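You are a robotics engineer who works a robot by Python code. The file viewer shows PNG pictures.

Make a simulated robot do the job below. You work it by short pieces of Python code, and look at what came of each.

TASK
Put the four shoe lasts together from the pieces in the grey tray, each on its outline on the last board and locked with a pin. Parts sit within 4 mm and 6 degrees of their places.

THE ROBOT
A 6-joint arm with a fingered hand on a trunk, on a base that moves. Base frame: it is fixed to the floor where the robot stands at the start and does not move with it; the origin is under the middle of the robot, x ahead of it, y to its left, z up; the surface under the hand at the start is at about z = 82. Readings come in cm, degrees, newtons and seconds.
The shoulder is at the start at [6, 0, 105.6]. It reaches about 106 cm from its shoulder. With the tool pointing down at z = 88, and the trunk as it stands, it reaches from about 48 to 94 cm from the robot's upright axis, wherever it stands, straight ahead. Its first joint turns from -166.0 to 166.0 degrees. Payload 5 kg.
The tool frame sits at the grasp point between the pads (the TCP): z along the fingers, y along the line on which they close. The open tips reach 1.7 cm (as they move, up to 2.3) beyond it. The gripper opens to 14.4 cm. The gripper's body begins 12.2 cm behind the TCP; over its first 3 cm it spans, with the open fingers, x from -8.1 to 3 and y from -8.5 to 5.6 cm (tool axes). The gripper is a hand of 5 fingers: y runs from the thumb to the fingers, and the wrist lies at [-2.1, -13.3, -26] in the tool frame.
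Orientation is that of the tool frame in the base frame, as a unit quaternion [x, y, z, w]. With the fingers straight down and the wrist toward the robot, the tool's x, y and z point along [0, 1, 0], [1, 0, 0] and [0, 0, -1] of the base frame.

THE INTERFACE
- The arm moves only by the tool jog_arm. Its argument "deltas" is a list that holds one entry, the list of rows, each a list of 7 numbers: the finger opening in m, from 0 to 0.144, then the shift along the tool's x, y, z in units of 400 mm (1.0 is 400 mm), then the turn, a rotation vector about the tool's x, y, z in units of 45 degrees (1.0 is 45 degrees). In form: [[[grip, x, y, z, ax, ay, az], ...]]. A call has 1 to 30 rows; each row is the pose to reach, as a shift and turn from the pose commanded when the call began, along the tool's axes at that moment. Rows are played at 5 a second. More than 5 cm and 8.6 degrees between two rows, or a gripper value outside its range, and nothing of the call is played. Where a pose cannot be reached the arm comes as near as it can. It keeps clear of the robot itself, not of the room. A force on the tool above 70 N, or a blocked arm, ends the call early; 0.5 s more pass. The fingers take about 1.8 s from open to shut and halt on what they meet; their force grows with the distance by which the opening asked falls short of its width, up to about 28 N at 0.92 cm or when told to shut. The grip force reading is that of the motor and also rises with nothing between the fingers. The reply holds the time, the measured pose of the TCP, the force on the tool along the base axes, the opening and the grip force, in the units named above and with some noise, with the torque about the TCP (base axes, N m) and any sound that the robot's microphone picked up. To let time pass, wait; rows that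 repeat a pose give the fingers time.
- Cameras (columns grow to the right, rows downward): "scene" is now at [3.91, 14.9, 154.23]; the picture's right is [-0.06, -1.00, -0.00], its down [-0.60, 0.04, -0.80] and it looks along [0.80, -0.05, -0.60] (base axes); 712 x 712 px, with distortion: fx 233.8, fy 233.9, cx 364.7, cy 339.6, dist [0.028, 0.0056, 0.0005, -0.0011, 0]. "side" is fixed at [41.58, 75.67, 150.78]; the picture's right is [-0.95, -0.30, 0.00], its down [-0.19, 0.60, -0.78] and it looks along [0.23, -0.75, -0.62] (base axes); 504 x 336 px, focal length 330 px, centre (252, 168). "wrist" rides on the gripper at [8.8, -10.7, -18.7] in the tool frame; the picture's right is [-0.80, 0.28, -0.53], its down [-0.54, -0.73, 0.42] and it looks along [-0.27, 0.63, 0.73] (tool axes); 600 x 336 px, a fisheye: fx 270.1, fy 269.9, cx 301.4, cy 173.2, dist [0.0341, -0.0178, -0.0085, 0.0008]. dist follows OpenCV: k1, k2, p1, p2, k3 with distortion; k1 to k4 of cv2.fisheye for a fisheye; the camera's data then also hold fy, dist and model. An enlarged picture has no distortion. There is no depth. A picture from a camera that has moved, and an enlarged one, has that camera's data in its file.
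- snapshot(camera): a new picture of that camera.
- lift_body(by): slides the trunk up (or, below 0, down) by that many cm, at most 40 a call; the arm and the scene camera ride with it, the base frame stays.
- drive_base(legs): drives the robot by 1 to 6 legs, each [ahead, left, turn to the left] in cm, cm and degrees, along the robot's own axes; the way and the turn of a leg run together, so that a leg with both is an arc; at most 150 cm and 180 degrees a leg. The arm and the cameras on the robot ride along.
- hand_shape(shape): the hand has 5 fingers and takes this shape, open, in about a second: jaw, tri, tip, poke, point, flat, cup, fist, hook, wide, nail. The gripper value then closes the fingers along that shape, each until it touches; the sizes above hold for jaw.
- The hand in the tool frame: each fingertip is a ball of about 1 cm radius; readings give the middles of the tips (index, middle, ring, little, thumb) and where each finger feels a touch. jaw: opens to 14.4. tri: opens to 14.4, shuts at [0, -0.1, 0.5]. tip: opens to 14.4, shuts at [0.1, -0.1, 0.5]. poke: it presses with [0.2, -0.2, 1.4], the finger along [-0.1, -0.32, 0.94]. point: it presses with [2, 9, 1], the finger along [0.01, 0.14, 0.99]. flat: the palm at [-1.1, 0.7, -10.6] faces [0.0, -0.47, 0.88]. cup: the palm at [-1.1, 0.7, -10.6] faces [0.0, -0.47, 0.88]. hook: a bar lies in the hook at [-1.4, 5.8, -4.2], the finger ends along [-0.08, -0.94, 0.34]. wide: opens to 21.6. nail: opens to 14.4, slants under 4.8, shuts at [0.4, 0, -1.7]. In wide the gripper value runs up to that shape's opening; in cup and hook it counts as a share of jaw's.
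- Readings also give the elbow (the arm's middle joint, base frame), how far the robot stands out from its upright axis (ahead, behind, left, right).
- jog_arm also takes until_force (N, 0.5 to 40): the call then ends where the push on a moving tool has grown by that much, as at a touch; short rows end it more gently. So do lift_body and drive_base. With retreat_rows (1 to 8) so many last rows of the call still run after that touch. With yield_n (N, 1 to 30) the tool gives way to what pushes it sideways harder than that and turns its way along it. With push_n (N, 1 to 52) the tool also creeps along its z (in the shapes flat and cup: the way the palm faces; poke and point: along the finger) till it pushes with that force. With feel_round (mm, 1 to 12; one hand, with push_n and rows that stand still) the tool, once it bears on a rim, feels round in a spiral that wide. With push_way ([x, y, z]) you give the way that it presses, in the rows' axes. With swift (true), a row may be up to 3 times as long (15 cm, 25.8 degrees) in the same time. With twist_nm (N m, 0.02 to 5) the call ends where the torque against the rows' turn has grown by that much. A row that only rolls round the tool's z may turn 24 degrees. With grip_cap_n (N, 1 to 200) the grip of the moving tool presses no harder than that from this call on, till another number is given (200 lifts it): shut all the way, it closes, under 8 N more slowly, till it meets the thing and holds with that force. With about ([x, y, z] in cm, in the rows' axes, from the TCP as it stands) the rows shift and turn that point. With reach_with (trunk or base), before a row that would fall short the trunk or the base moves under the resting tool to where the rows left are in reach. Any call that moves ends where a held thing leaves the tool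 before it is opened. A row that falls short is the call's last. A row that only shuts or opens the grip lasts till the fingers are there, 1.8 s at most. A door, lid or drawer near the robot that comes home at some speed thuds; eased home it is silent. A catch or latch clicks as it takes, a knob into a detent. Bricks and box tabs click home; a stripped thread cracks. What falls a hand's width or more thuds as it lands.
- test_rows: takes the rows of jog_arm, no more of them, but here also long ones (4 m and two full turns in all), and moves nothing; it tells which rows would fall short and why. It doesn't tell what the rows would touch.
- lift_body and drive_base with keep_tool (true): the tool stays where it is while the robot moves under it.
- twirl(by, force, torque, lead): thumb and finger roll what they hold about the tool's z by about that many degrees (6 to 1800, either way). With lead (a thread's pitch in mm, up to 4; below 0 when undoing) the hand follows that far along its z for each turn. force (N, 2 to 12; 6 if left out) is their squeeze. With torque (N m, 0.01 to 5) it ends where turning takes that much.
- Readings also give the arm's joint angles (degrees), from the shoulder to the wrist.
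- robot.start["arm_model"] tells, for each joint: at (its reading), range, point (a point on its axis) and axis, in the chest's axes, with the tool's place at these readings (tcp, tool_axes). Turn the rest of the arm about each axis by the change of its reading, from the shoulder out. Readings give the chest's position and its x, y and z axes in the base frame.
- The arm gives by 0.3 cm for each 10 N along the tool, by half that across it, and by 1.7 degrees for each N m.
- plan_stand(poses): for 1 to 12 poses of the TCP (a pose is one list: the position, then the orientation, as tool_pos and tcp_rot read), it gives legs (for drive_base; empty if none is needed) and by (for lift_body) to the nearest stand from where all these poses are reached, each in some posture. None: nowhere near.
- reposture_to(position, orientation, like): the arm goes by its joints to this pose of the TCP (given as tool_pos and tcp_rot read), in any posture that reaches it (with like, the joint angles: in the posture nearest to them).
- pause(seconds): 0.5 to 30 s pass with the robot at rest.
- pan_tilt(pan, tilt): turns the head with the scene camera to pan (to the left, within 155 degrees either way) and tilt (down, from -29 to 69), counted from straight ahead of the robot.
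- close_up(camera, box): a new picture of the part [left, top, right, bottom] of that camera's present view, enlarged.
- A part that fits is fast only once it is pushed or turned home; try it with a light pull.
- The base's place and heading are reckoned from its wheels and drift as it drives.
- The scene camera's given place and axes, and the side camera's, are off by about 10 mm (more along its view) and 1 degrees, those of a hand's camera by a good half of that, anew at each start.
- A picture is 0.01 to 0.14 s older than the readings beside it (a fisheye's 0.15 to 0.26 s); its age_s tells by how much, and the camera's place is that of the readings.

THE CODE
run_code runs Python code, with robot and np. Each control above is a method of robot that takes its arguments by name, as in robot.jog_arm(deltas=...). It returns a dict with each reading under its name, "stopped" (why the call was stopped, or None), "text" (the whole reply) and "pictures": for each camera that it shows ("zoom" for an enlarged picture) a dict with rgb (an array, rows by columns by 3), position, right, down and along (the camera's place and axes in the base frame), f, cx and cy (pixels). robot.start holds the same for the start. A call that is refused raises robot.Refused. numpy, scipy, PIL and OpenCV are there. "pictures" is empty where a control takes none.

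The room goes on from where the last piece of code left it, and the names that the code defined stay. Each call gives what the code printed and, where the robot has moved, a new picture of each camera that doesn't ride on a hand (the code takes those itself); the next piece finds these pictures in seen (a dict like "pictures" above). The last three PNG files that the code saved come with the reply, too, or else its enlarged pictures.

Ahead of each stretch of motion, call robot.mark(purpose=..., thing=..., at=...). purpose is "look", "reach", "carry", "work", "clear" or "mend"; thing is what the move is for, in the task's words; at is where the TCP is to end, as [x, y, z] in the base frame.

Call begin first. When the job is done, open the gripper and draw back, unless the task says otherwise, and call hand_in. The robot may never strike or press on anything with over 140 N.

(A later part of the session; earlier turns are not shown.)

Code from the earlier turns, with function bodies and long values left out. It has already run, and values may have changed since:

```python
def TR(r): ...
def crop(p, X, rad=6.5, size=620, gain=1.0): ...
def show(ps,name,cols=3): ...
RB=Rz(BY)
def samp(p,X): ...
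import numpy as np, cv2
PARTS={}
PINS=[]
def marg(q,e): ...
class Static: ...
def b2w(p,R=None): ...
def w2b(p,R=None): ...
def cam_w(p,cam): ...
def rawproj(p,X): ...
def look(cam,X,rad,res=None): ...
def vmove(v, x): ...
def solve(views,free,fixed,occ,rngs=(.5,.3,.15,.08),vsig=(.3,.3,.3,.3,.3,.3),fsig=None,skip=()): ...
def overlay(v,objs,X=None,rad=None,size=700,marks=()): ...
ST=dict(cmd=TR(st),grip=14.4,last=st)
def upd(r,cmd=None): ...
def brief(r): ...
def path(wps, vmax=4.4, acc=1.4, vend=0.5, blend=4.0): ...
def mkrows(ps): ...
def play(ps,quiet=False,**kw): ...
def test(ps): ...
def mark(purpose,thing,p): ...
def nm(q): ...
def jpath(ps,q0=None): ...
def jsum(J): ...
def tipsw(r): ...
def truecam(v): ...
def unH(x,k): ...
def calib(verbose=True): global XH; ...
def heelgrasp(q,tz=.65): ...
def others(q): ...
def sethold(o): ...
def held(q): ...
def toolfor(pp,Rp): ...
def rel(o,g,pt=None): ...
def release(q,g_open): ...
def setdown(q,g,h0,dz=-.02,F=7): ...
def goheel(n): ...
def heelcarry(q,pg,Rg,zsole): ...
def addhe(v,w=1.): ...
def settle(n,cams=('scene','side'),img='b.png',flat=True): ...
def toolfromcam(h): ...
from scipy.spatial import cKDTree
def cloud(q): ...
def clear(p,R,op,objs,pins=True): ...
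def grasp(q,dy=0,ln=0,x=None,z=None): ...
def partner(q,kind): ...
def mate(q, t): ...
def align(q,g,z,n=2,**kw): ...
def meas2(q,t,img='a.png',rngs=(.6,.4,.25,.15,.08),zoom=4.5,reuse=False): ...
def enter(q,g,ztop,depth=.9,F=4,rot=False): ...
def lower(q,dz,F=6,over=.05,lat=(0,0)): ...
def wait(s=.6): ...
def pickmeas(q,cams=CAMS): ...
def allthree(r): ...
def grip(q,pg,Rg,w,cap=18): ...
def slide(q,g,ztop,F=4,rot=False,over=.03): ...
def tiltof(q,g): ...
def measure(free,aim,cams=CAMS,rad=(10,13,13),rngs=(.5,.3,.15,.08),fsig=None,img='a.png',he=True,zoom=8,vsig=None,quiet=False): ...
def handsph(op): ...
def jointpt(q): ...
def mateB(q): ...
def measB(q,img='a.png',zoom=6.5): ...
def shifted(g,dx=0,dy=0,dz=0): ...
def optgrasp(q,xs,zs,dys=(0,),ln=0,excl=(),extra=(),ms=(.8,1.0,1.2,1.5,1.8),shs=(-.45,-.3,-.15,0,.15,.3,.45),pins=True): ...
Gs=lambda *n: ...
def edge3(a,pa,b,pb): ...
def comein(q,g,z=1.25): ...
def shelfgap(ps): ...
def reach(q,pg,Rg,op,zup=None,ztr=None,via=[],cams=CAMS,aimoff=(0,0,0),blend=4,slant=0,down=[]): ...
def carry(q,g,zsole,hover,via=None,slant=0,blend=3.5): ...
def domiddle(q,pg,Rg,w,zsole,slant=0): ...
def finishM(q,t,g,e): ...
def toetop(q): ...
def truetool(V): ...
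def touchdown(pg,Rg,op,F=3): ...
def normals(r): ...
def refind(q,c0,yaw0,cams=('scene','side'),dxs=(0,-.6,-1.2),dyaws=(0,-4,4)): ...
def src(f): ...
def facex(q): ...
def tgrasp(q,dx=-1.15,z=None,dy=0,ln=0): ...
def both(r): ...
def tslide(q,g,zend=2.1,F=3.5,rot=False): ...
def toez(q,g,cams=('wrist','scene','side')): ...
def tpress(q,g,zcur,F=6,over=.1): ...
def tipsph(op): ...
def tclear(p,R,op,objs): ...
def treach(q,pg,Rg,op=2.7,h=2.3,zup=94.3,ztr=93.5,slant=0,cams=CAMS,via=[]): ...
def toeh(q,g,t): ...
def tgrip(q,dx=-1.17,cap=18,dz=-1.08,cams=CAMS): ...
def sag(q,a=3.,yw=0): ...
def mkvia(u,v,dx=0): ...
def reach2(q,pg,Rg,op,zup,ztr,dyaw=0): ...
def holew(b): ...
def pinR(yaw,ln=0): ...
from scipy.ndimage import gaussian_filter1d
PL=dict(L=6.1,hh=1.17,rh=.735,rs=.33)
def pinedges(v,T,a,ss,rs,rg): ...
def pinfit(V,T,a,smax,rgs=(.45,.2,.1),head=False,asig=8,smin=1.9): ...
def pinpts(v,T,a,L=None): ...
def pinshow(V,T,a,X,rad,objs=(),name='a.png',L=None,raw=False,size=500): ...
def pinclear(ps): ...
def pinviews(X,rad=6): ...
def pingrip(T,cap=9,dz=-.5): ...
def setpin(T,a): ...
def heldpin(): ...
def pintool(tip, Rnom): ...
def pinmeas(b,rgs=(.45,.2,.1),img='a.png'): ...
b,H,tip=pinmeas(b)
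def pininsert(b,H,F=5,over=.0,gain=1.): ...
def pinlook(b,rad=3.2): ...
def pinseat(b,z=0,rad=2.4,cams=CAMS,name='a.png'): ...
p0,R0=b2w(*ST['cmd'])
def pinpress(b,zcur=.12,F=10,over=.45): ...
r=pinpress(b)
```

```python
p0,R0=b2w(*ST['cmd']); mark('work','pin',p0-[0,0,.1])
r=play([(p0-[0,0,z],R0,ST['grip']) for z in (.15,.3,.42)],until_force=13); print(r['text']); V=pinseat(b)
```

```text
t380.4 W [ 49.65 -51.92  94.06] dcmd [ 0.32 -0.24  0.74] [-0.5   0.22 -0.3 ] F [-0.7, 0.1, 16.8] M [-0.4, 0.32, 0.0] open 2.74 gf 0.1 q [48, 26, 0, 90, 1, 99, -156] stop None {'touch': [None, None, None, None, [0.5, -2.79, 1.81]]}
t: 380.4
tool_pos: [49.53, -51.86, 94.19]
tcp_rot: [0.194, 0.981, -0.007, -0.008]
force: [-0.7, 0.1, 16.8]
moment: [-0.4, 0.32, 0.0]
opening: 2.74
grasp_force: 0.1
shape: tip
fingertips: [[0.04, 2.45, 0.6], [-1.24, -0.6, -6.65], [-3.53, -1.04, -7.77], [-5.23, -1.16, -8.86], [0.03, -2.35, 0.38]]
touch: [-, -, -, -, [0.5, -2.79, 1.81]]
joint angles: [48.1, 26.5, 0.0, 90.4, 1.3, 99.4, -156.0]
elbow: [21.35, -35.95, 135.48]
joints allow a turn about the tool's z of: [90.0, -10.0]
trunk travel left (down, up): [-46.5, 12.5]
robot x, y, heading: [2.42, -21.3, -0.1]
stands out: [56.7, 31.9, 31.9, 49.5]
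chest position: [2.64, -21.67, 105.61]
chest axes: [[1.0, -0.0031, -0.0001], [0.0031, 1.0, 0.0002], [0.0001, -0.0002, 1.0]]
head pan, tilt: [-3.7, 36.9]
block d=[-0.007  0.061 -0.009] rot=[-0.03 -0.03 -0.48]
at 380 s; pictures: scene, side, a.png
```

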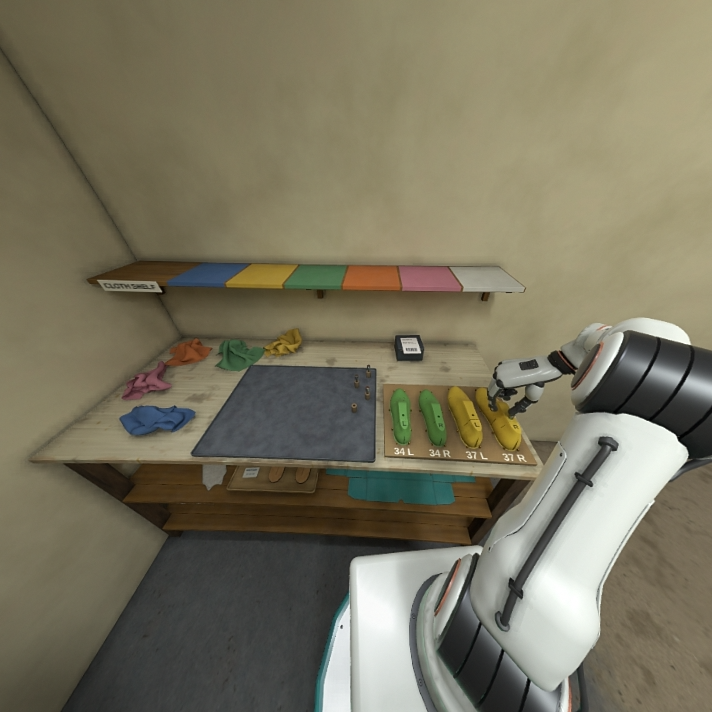

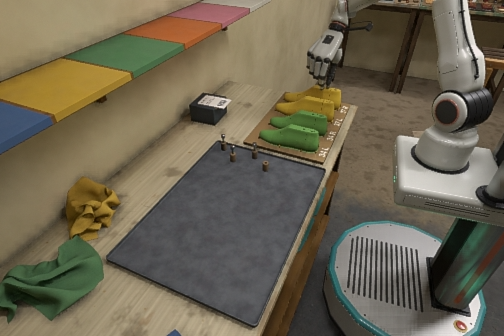

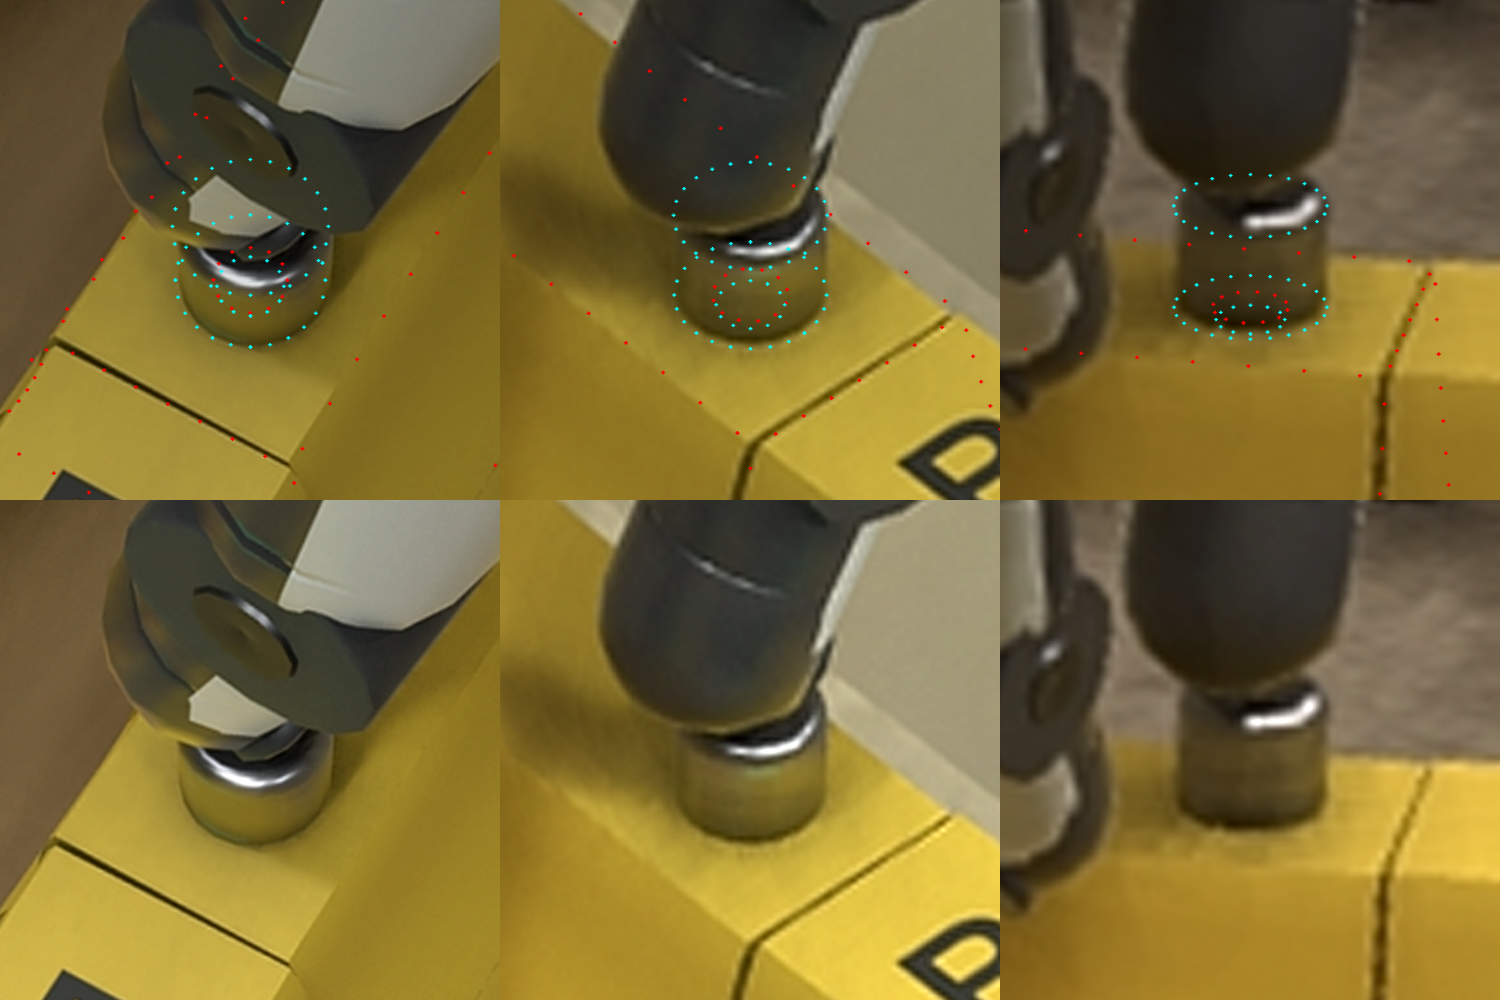

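```python
def pinreach(i,yaw,zup=95.6,ln=0,slant=0,ztr=93.6):
    c=PINS[i]; Rg=pinR(yaw,ln); pg=np.r_[c[:2],88.1]-Rg@[.08,0,.47]+[-.08,.1,0]; op=ST['grip']; p0,R0=b2w(*ST['cmd'])
    ps=path([(np.r_[p0[:2],zup],R0,op),(np.r_[pg[:2],ztr]-RB[:,0]*slant,Rg,op),(pg+[0,0,1.8],Rg,op)],blend=3.,vend=.35)
    J=jpath(ps); cl=pinclear(ps); sg=shelfgap(ps); print(len(ps),jsum(J),sg,cl)
    hp=np.array([holew(PARTS[n])+[0,0,.7] for n in DONEP]); dm=min(np.linalg.norm((p+tipsph(op)[:,:3]@R.T)[:,None]-hp[None],axis=2).min() for p,R,_ in ps[3:]); print('to seated heads',round(dm,1))
    assert min(list(cl.values())+[1])>.15 and J[:,6].max()<.1 and sg>2.5 and dm>2
    mark('reach','pin',pg); r=play(ps); print(r['fingertips'])
    V=pinviews(np.r_[c[:2],87.5]); T,a=pinfit(V,np.r_[c[:2],88.6],np.array([0,0,1.]),2.7,head=True,asig=.3,rgs=(.25,.12)); print('vs list',(T-c).round(2)); pinshow(V,T,a,np.r_[c[:2],87.8],4.5)
    tw=tipsw(r); print([(Rg.T@(tw[j]-T)).round(2) for j in (0,4)]); return T
DONEP=['By2']; T=pinreach(2,-22)
```

```text
15 end [   3.   26.   98.   29.   62. -115.] min [   3.   18.   91.    1.   62. -157.] max [  48.   26.  103.   29.  100. -113.] maxstep 5 err 0.00 sv 10.8 11.5 {'HyR': 1.35, 'By2': 1.13, 'pin2': 1.21}
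to seated heads 9.2
t384.4 W [ 66.77 -11.46  90.25] dcmd [-0.04 -0.19 -0.12] [0.09 0.01 0.06] F [0.0, 0.3, 0.4] M [-0.01, 0.0, 0.01] open 2.92 gf 0.0 q [3, 26, 0, 98, 29, 62, -115] stop None {}
[[0.04, 2.45, 0.6], [-1.24, -0.6, -6.65], [-3.53, -1.04, -7.77], [-5.23, -1.16, -8.86], [0.07, -2.61, 0.38]]
wrist n3 med0.003 in100% side n5 med0.012 in80% top [ 66.87 -11.57  88.6 ] tilt [-0.04  0.04]
vs list [ 0.05 -0.23  0.05]
[array([ 0.17,  2.52, -1.05]), array([ 0.2 , -2.54, -1.26])]
at 384 s; pictures: scene, side, a.png
```

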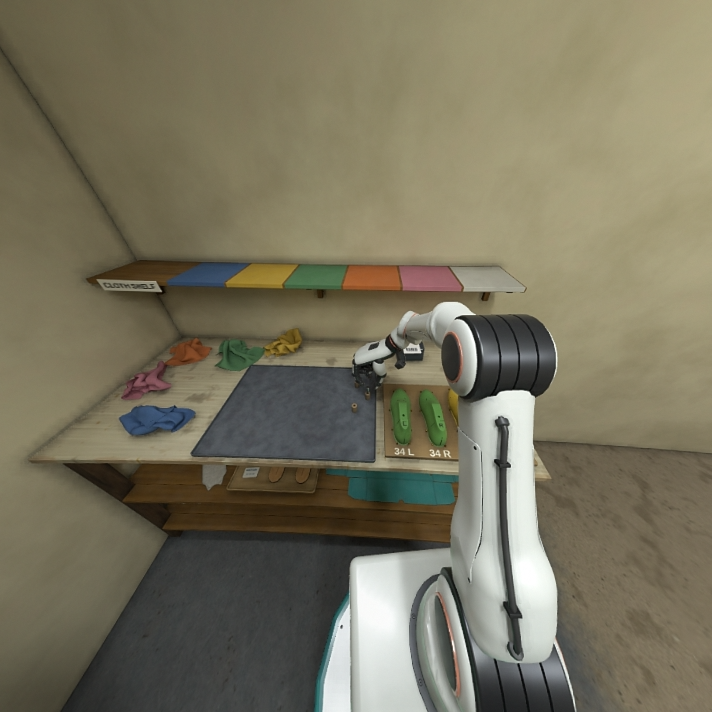

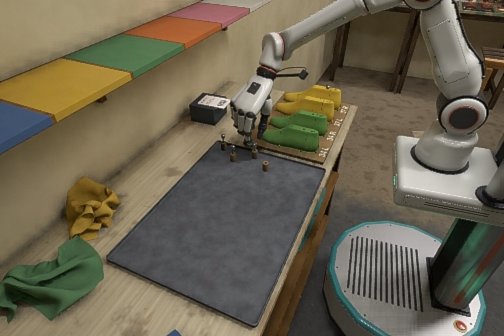

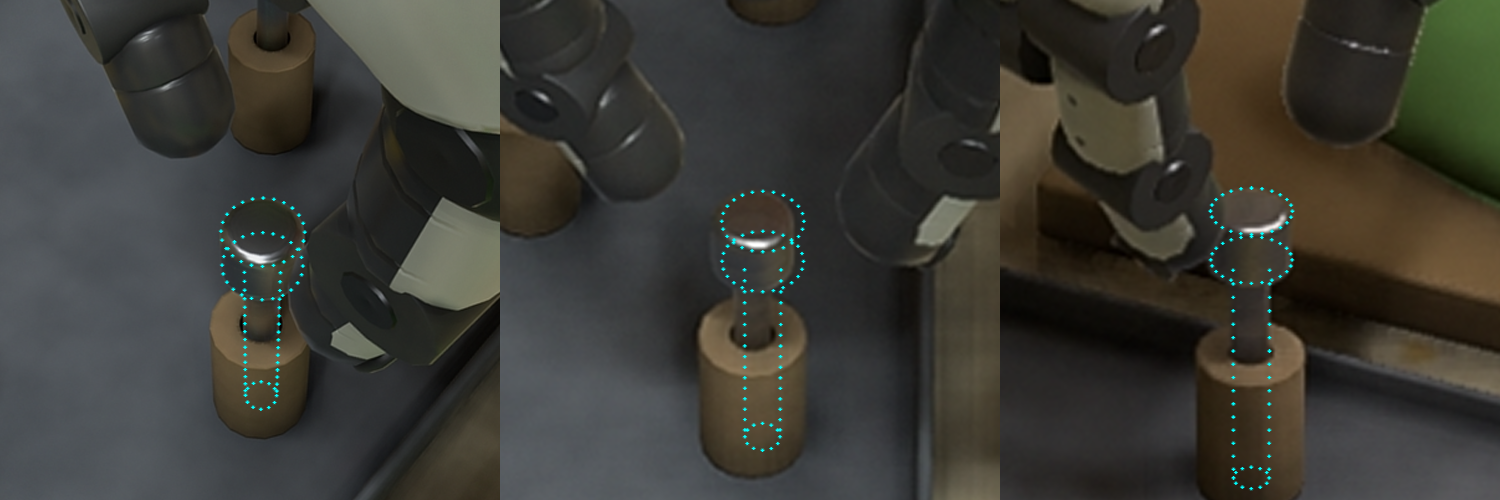

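```python
def pintake(i,T):
    c=PINS[i]; T=T.copy(); T[:2]=(T[:2]+c[:2])/2; Rc=b2w(*ST['cmd'])[1]
    r=pingrip(T+Rc[:,1]*.08,dz=-.56); tw=tipsw(r); T2=np.r_[((tw[0]+tw[4])/2)[:2],88.6]; print('pinch centre vs pin',(T2-T).round(2))
    setpin(np.r_[(T2[:2]+T[:2])/2,88.6],np.array([0,0,1.])); return r
def pincarry(i,b,yaw=-22,slant=0,ztip=92.8):
    H=holew(b); p0,R0=b2w(*ST['cmd']); ph,Rh=pintool(H+[-.08,.03,.7],pinR(yaw)); zt=ph[2]+max(ztip-H[2]-.7,.6)
    up=[(p0+[0,0,z],R0,0) for z in (.3,.95,1.8,2.75,3.75)]; cw=ST['cmd']; ST['cmd']=w2b(up[-1][0],R0)
    rest=path([(p0+[0,0,5.6]-RB[:,0]*slant*.25,R0,0),(np.r_[p0[:2]+(ph-p0)[:2]*.08,zt]-RB[:,0]*slant,R0,0),(np.r_[ph[:2],zt],Rh,0),(ph,Rh,0)],blend=3); ST['cmd']=cw
    if np.linalg.norm(rest[0][0]-up[-1][0])<1.0: rest=rest[1:]
    ps=up+rest; J=jpath(ps); sg=shelfgap(ps)
    tips=np.array([p+R@(ST['pin'][0]-ST['pin'][1]*PL['L']) for p,R,_ in ps]); tt=np.vstack([np.linspace(a_,b_,6) for a_,b_ in zip(tips[4:-1],tips[5:])])
    P=np.vstack([cloud(o)[::3] for o in PARTS.values()]+[np.array([[c[0],c[1],z] for z in (86,87,88,88.6)]) for j,c in enumerate(PINS) if c is not None and j!=i]+[holew(PARTS[n])[None]+[0,0,1.2] for n in DONEP])
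    dm=cKDTree(P).query(tt)[0]; print(len(ps),jsum(J),sg,'tip clearance',dm[::6].round(1).tolist(),dm.min().round(2),'steps',np.linalg.norm(np.diff(np.array([p for p,_,_ in ps]),axis=0),axis=1).round(1).tolist())
    assert J[:,6].max()<.1 and sg>2.5 and dm.min()>.6 and np.abs(J[:,5]).max()<171
    mark('carry','pin',ph-[0,0,5.6]); r=play(ps); PINS[i]=None; r=wait(.5); brief(r); return pinmeas(b)
r=pintake(2,T); assert both(r)
V=pinviews(np.r_[PINS[2][:2],87.5]); show([crop(v,v['aim'],4,500,1.2) for v in V],'b.png',3)
b,H,tip=pincarry(2,PARTS['By1'])
```

```text
D [ 0.24  0.11 -1.72]
t387.3 W [ 67.21 -11.33  88.6 ] dcmd [ 0.16 -0.16 -0.05] [0.09 0.01 0.06] F [-0.3, 1.2, 0.7] M [0.03, -0.04, 0.01] open 0.77 gf 9.8 q [3, 27, 0, 98, 30, 60, -116] stop None {'touch': [[0.3, 0.72, 0.57], None, None, None, [0.14, -0.79, 0.57]]}
[[0.22, 1.35, 0.59], [-1.15, -0.57, -7.59], [-3.57, -0.99, -8.64], [-5.02, -1.03, -9.47], [-0.05, -1.63, 0.45]]
0 down -2 plan 7 len 0.64
4 down 8 plan 13 len 0.87
pinch centre vs pin [0.24 0.03 0.  ]
17 end [  42.   15.  101.    6.   96. -150.] min [   2.   12.   96.    6.   60. -150.] max [  42.   27.  104.   30.   97. -112.] maxstep 5 err 0.01 sv 10.6 10.7 tip clearance [7.4, 8.0, 9.4, 7.2, 4.6, 3.8, 4.6, 2.3, 3.0, 3.1, 1.5, 1.2] 0.72 steps [0.7, 0.8, 1.0, 1.0, 2.9, 3.5, 4.2, 4.2, 4.2, 4.2, 4.2, 4.2, 3.7, 2.6, 1.5, 0.5]
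t391.8 W [ 50.47 -43.14  98.22] dcmd [ 0.3  -0.2   0.09] [0.09 0.01 0.06] F [0.3, 0.3, -0.7] M [-0.01, -0.02, -0.04] open 0.86 gf 9.0 q [42, 15, 0, 100, 6, 97, -150] stop None {'touch': [[0.29, 0.6, 0.63], None, None, None, [0.14, -0.72, 0.53]]}
t392.3 W [ 50.35 -43.21  98.22] dcmd [ 0.18 -0.27  0.09] [0.09 0.01 0.06] F [-0.8, -0.6, 0.1] M [-0.02, 0.01, -0.01] open 0.86 gf 9.3 q [42, 15, 0, 100, 6, 97, -150] stop None {'touch': [[0.32, 0.64, 0.56], None, None, None, [0.1, -0.79, 0.51]]}
wrist:By1 n52 med0.013 in81% | scene:By1 n48 med0.006 in90% | side:By1 n54 med0.013 in83% | wrist:fixed n369 med0.015 d=[ 0.    0.06 -0.05 -0.42 -0.24 -0.03] | scene:fixed n389 med0.015 d=[-0.02  0.1   0.06 -0.15 -0.03  0.1 ] | side:fixed n288 med0.014 d=[ 0.    0.01 -0.03  0.01  0.   -0.  ]
block d=[0.006 0.001 0.005] rot=[-0.    0.01  0.02]
wrist n11 med0.016 in63% scene n13 med0.022 in76% side n13 med0.017 in61% top [ 50.13 -43.18  98.07] tilt [ 2.21 -1.09]
TIP-HOLE [-0.272  0.19   0.7  ]
at 392 s; pictures: scene, side, b.png, a.png
```

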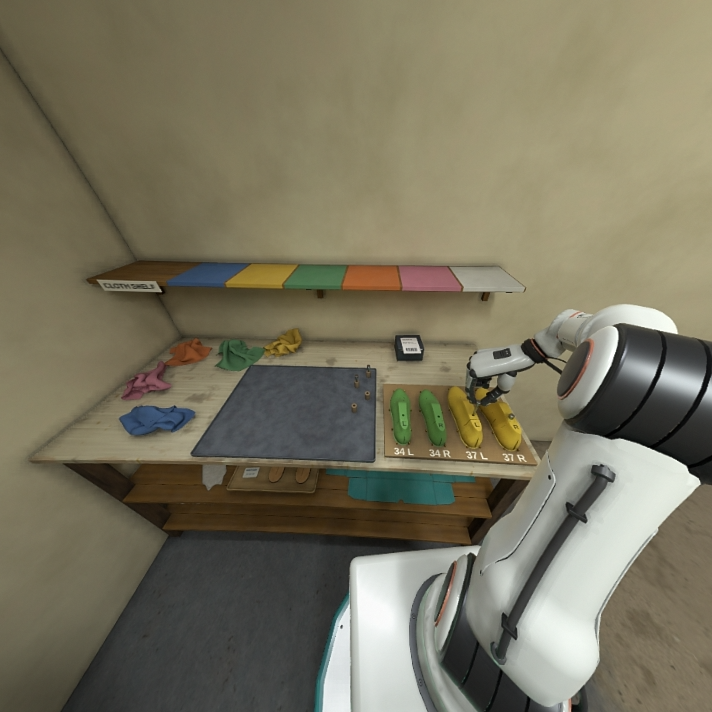

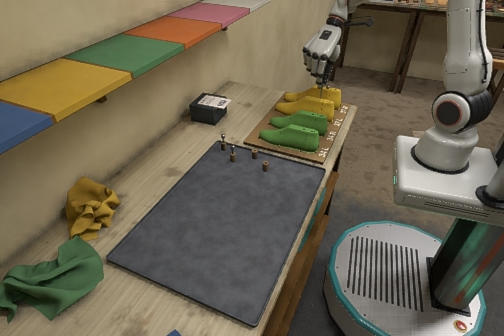

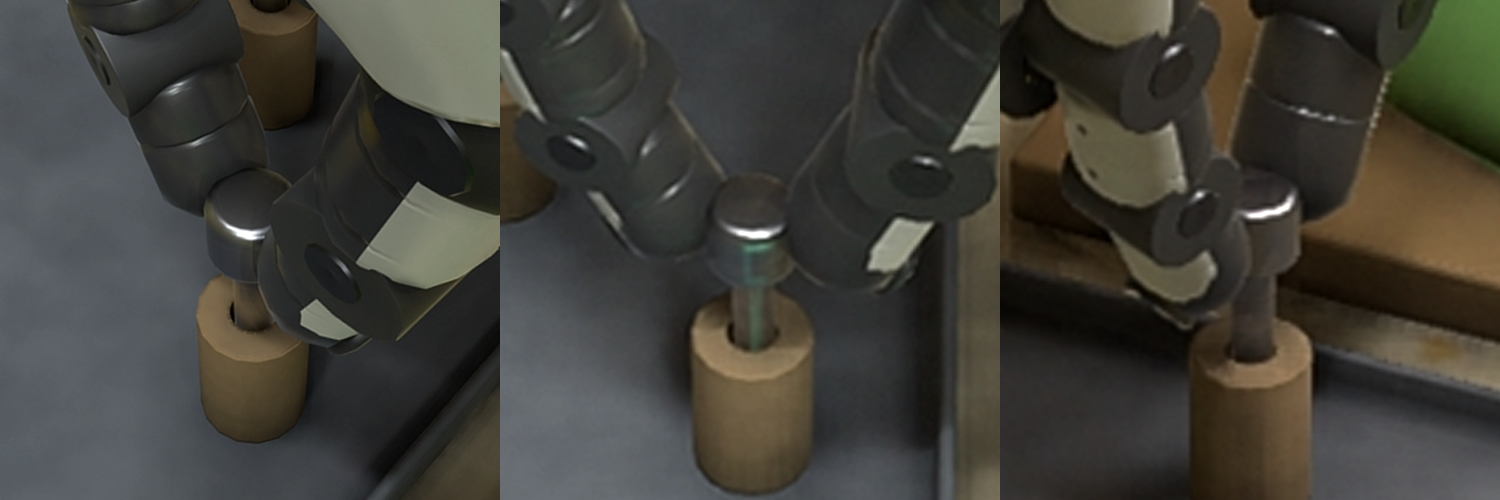

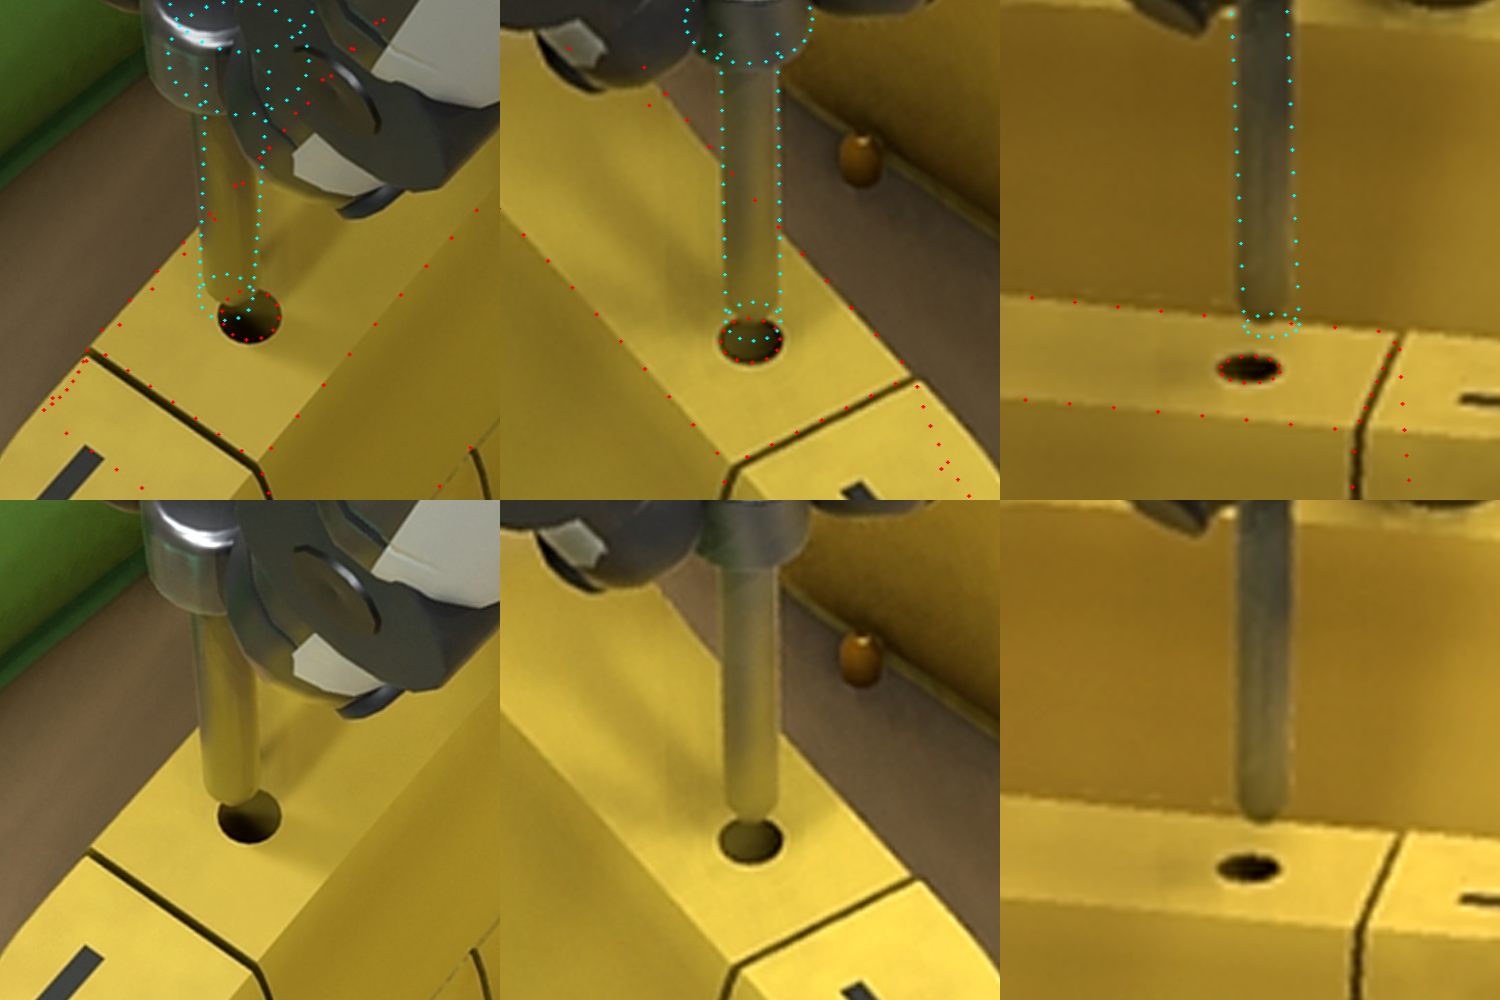

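```python
def pinedges(v,T,a,ss,rs,rg):
    out=[]; u=np.arange(-1.6,1.6001,.01)
    for s,r_ in zip(ss,rs):
        if v['cam']=='wrist' and ST.get('pinheld') and s<4.0: continue
        C=T-a*s; vd=C-v['position']; n=np.cross(a,vd); n/=np.linalg.norm(n)
        G=C+np.linspace(-.2,.2,9)[:,None,None]*a+u[None,:,None]*n; I=samp(v,G).astype(float)
        if I.sum(2).min()==0: continue
        I=np.log(I.mean(0)+12); sg=2. if v['cam']=='wrist' else 3.
        Y=I.mean(1,keepdims=True); F=np.c_[Y*1.,(I-Y)*1.2]; g=np.linalg.norm(gaussian_filter1d(F,sg,axis=0,order=1),axis=1)*sg
        ds=np.arange(-rg,rg+1e-6,.005); gl=np.interp(ds-r_,u,g); gr=np.interp(ds+r_,u,g); sc=np.sqrt(gl)+np.sqrt(gr); k=sc.argmax()
        if 0<k<len(ds)-1 and min(gl[k],gr[k])>.015: out.append((s,C+n*ds[k],n,min(min(gl[k],gr[k])/.05,1)*(1/.018 if v['cam']=='wrist' else 1/.022),v['cam']))
    return out
ST['pinheld']=True; V=ST['V']; T,a=heldpin(); T=T+[-.1,.1,.15]; a=np.array([0,0,1.])
T,a=pinfit(V,T,a,5.5,rgs=(.3,.2,.12,.1),asig=2.5); tip=T-a*PL['L']; print((tip-H).round(3)); pinshow(V,T,a,H+[0,0,2.2],3.6,[b],'a.png')
for v in V: print(v['cam'],[(round(s,1),round((X-(T-a*s))@n,2)) for s,X,n,w,_ in pinedges(v,T,a,np.arange(5.5,1.8,-.3),[.33]*13,.25)])
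```

```text
wrist n6 med0.000 in100% scene n12 med0.001 in100% side n13 med0.010 in100% top [ 50.04 -43.16  98.22] tilt [ 1.05 -0.91]
[-0.234  0.19   0.846]
wrist [(np.float64(5.5), np.float64(-0.01)), (np.float64(5.2), np.float64(0.0)), (np.float64(4.9), np.float64(0.0)), (np.float64(4.6), np.float64(0.0)), (np.float64(4.3), np.float64(0.0)), (np.float64(4.0), np.float64(0.02))]
scene [(np.float64(5.5), np.float64(0.0)), (np.float64(5.2), np.float64(0.0)), (np.float64(4.9), np.float64(0.01)), (np.float64(4.6), np.float64(0.0)), (np.float64(4.3), np.float64(0.0)), (np.float64(4.0), np.float64(0.0)), (np.float64(3.7), np.float64(0.0)), (np.float64(3.4), np.float64(-0.01)), (np.float64(3.1), np.float64(-0.01)), (np.float64(2.8), np.float64(0.0)), (np.float64(2.5), np.float64(0.0)), (np.float64(2.2), np.float64(0.0)), (np.float64(1.9), np.float64(-0.24))]
side [(np.float64(5.5), np.float64(0.01)), (np.float64(5.2), np.float64(0.01)), (np.float64(4.9), np.float64(0.0)), (np.float64(4.6), np.float64(-0.01)), (np.float64(4.3), np.float64(-0.01)), (np.float64(4.0), np.float64(-0.02)), (np.float64(3.7), np.float64(-0.02)), (np.float64(3.4), np.float64(0.01)), (np.float64(3.1), np.float64(0.02)), (np.float64(2.8), np.float64(0.02)), (np.float64(2.5), np.float64(0.01)), (np.float64(2.2), np.float64(-0.01)), (np.float64(1.9), np.float64(0.0))]
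at 392 s; pictures: a.png
```

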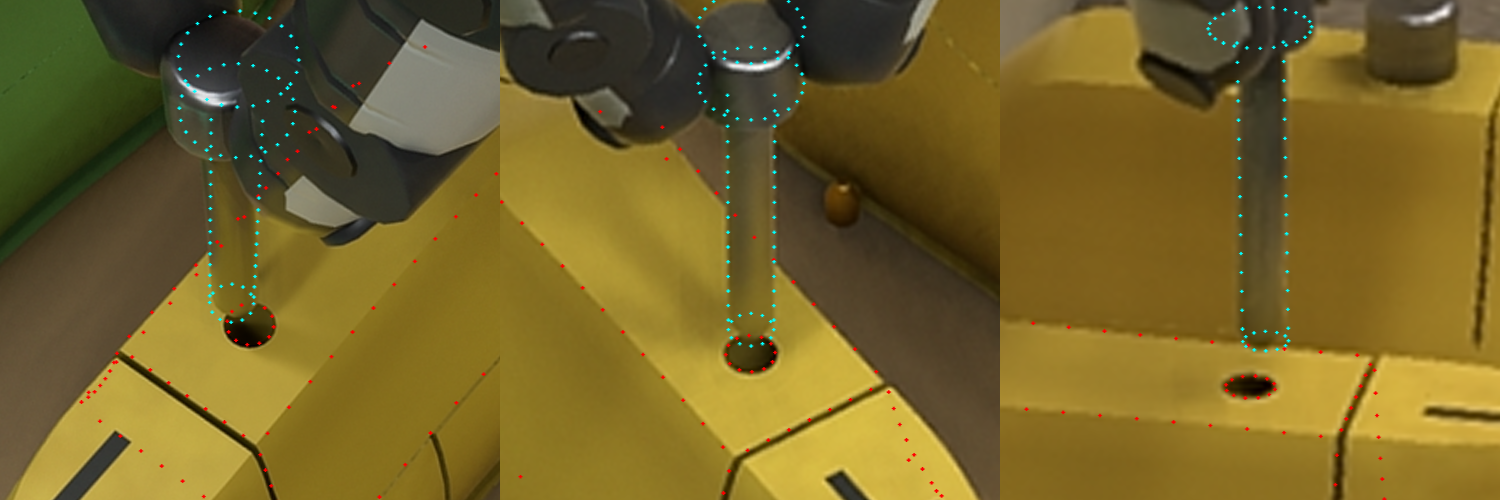

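```python
tip=tip+[.02,0,0]; a=np.array([np.radians(.5),np.radians(-.3),1.]); a/=np.linalg.norm(a); setpin(tip+a*PL['L'],a)
PARTS[b.name]=b; ST['z0']=b2w(*TR(ST['last']))[0][2]
r=pininsert(b,H,over=-.03); print(r['fingertips']); V=pinlook(b)
```

```text
t396.3 W [ 50.68 -43.3   92.83] dcmd [0. 0. 0.] [0. 0. 0.] F [1.9, 0.0, -0.3] M [-0.02, 0.02, 0.02] open 0.86 gf 8.7 q [42, 19, 0, 103, 10, 90, -151] stop stopped in row 17: the force on the tool changed by as much as was asked; the commanded pose now lies on the row's line, as far along as the tool got {'touch': [[0.27, 0.79, 0.7], None, None, None, [0.15, -0.86, 0.51]]}
depth about 4.54 of 4.93 ["stopped in row 17: the force on the tool changed by as much as was asked; the commanded pose now lies on the row's line, as far along as the tool got"]
[[0.17, 1.21, 0.59], [-1.16, -0.29, -8.29], [-3.52, -0.55, -9.33], [-5.14, -0.73, -10.01], [0.07, -1.73, 0.35]]
at 396 s; pictures: scene, side, a.png
```

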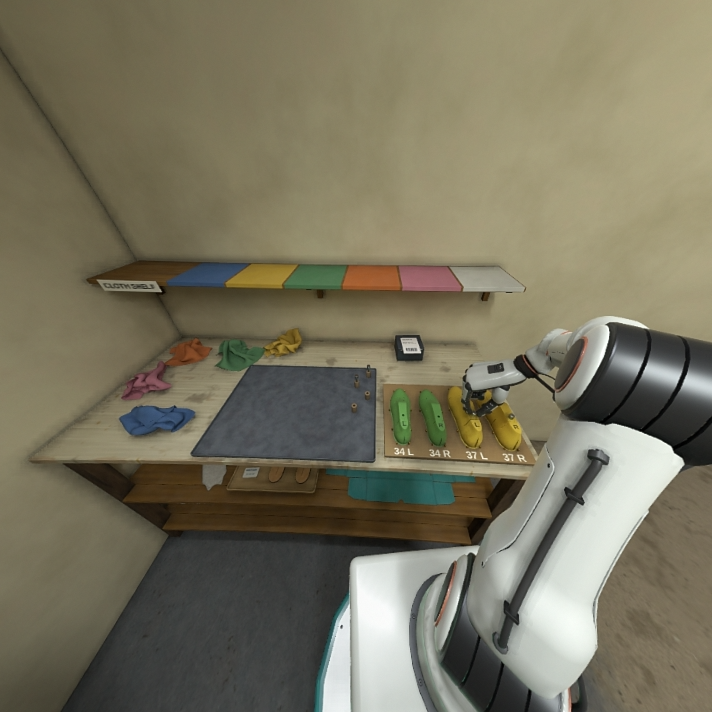

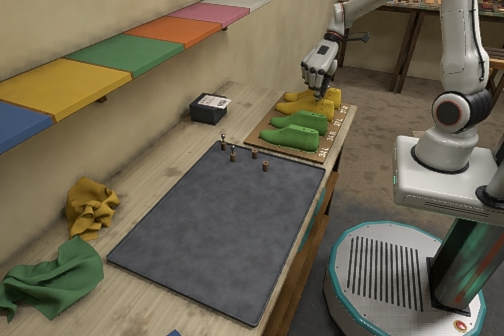

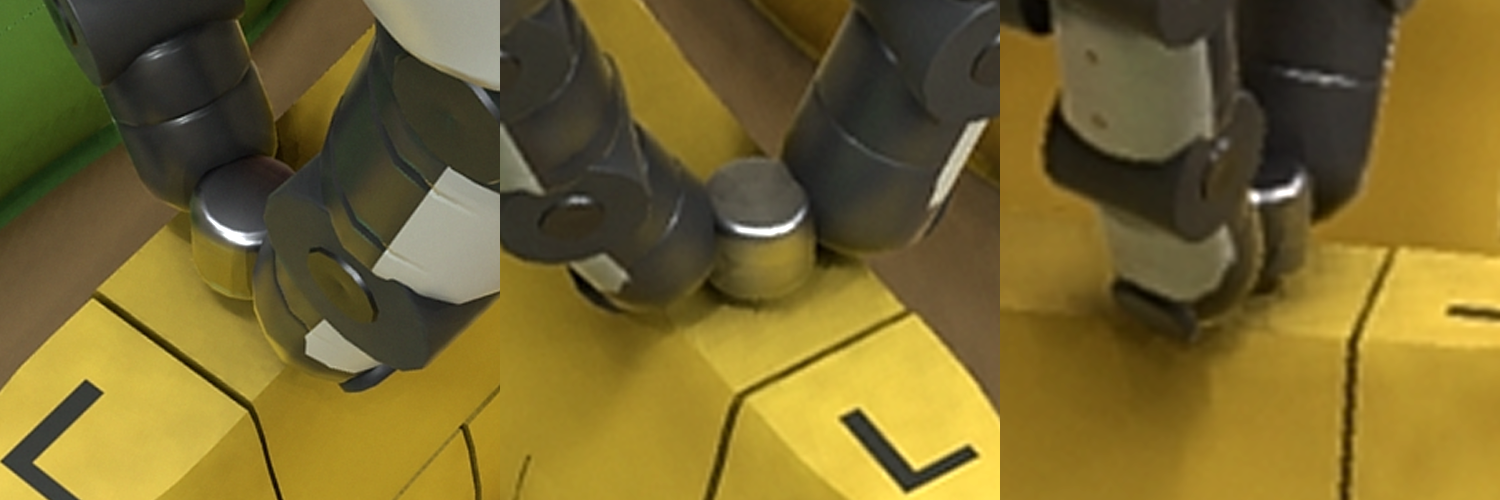

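```python
def pinrelease():
    p0,R0=b2w(*ST['cmd']); mark('clear','pin',p0); r=play([(p0,R0,2.8)]); print(r['fingertips']); return r
r=pinrelease(); V=pinseat(b)
```

```text
t398.0 W [ 50.67 -43.31  92.83] dcmd [-0.01 -0.01  0.  ] [-0.11  0.02  0.  ] F [-0.5, -1.3, -0.1] M [-0.01, -0.03, -0.01] open 2.64 gf 0.1 q [42, 19, 0, 103, 10, 90, -151] stop None {}
[[0.11, 2.38, 0.64], [-1.27, -0.49, -6.76], [-3.53, -1.03, -8.11], [-5.2, -1.03, -8.96], [-0.04, -2.51, 0.52]]
block d=[-0.015 -0.006 -0.01 ] rot=[ 0.    0.01 -0.4 ]
at 398 s; pictures: scene, side, a.png
```

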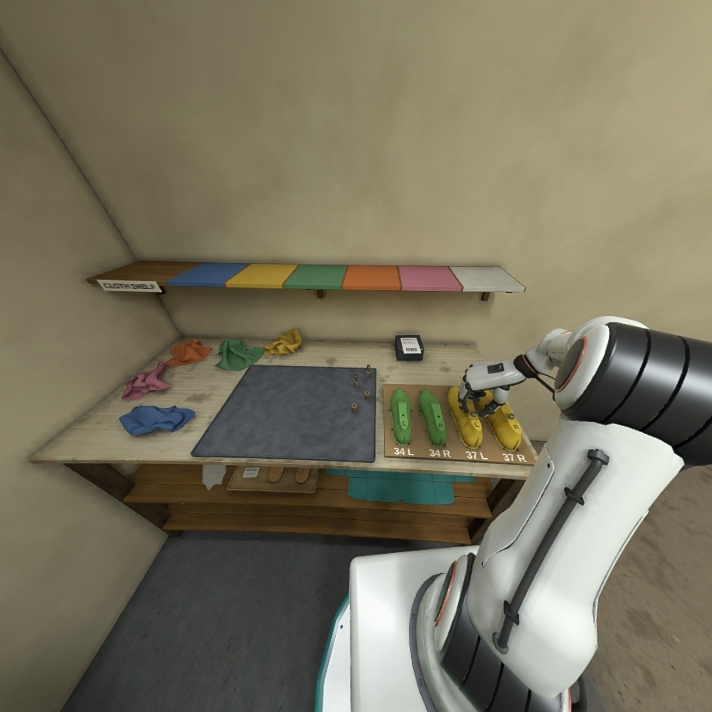

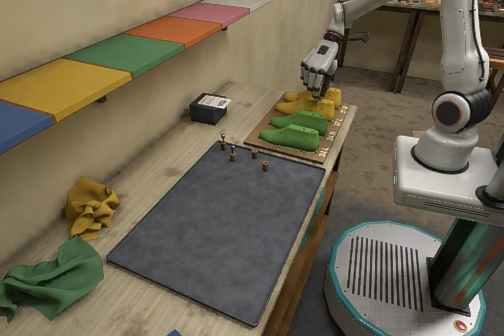

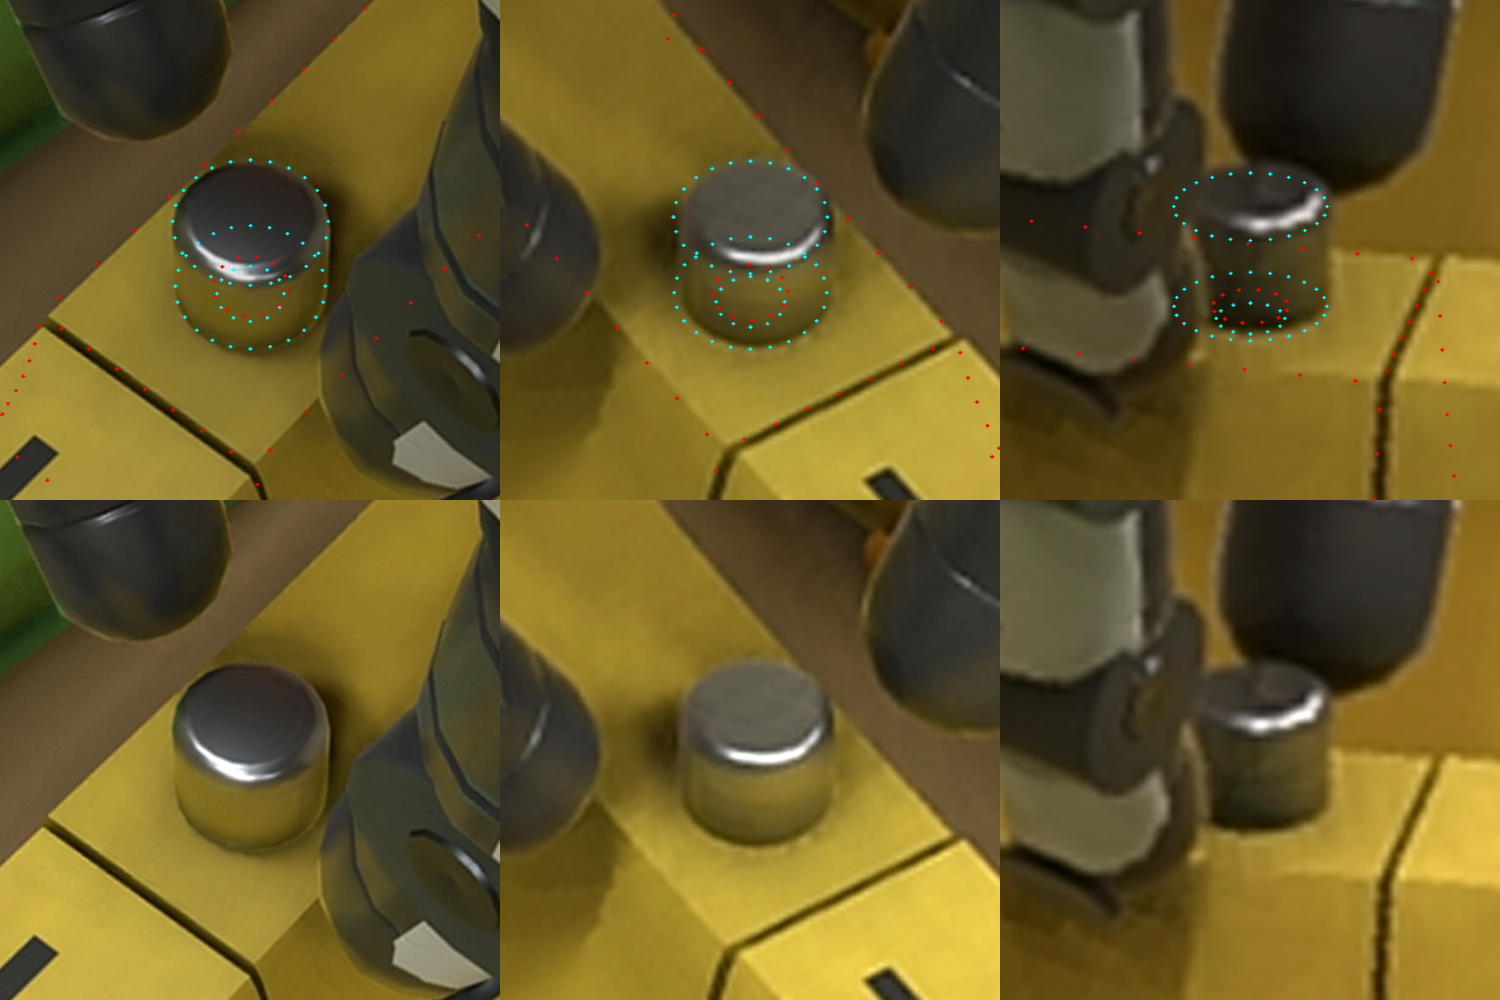

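```python
DONEP.append('By1'); ST['pinheld']=False
T=pinreach(1,-30,zup=95.4,slant=1.)
```

```text
15 end [  -2.   33.   87.   29.   56. -100.] min [  -2.   16.   87.    9.   56. -151.] max [ 42.  33. 104.  29.  92. -99.] maxstep 5 err 0.00 sv 9.6 7.7 {'By1': 1.25, 'pin1': 1.22}
to seated heads 6.0
t402.0 W [73.28 -7.38 90.39] dcmd [-0.02  0.15  0.02] [-0.13  0.07  0.05] F [-0.2, 0.7, 0.9] M [0.04, -0.01, 0.01] open 2.64 gf 0.2 q [-2, 32, 0, 88, 29, 56, -99] stop None {}
[[0.11, 2.38, 0.64], [-1.18, -0.45, -6.62], [-3.52, -0.96, -7.94], [-5.2, -1.07, -8.67], [-0.04, -2.51, 0.52]]
wrist n3 med0.047 in33% scene n6 med0.005 in100% side n5 med0.004 in100% top [73.34 -7.6  88.6 ] tilt [-0.03  0.02]
vs list [ 0.04 -0.01  0.05]
[array([ 0.28,  2.53, -1.14]), array([ 0.13, -2.35, -1.28])]
at 402 s; pictures: scene, side, a.png
```

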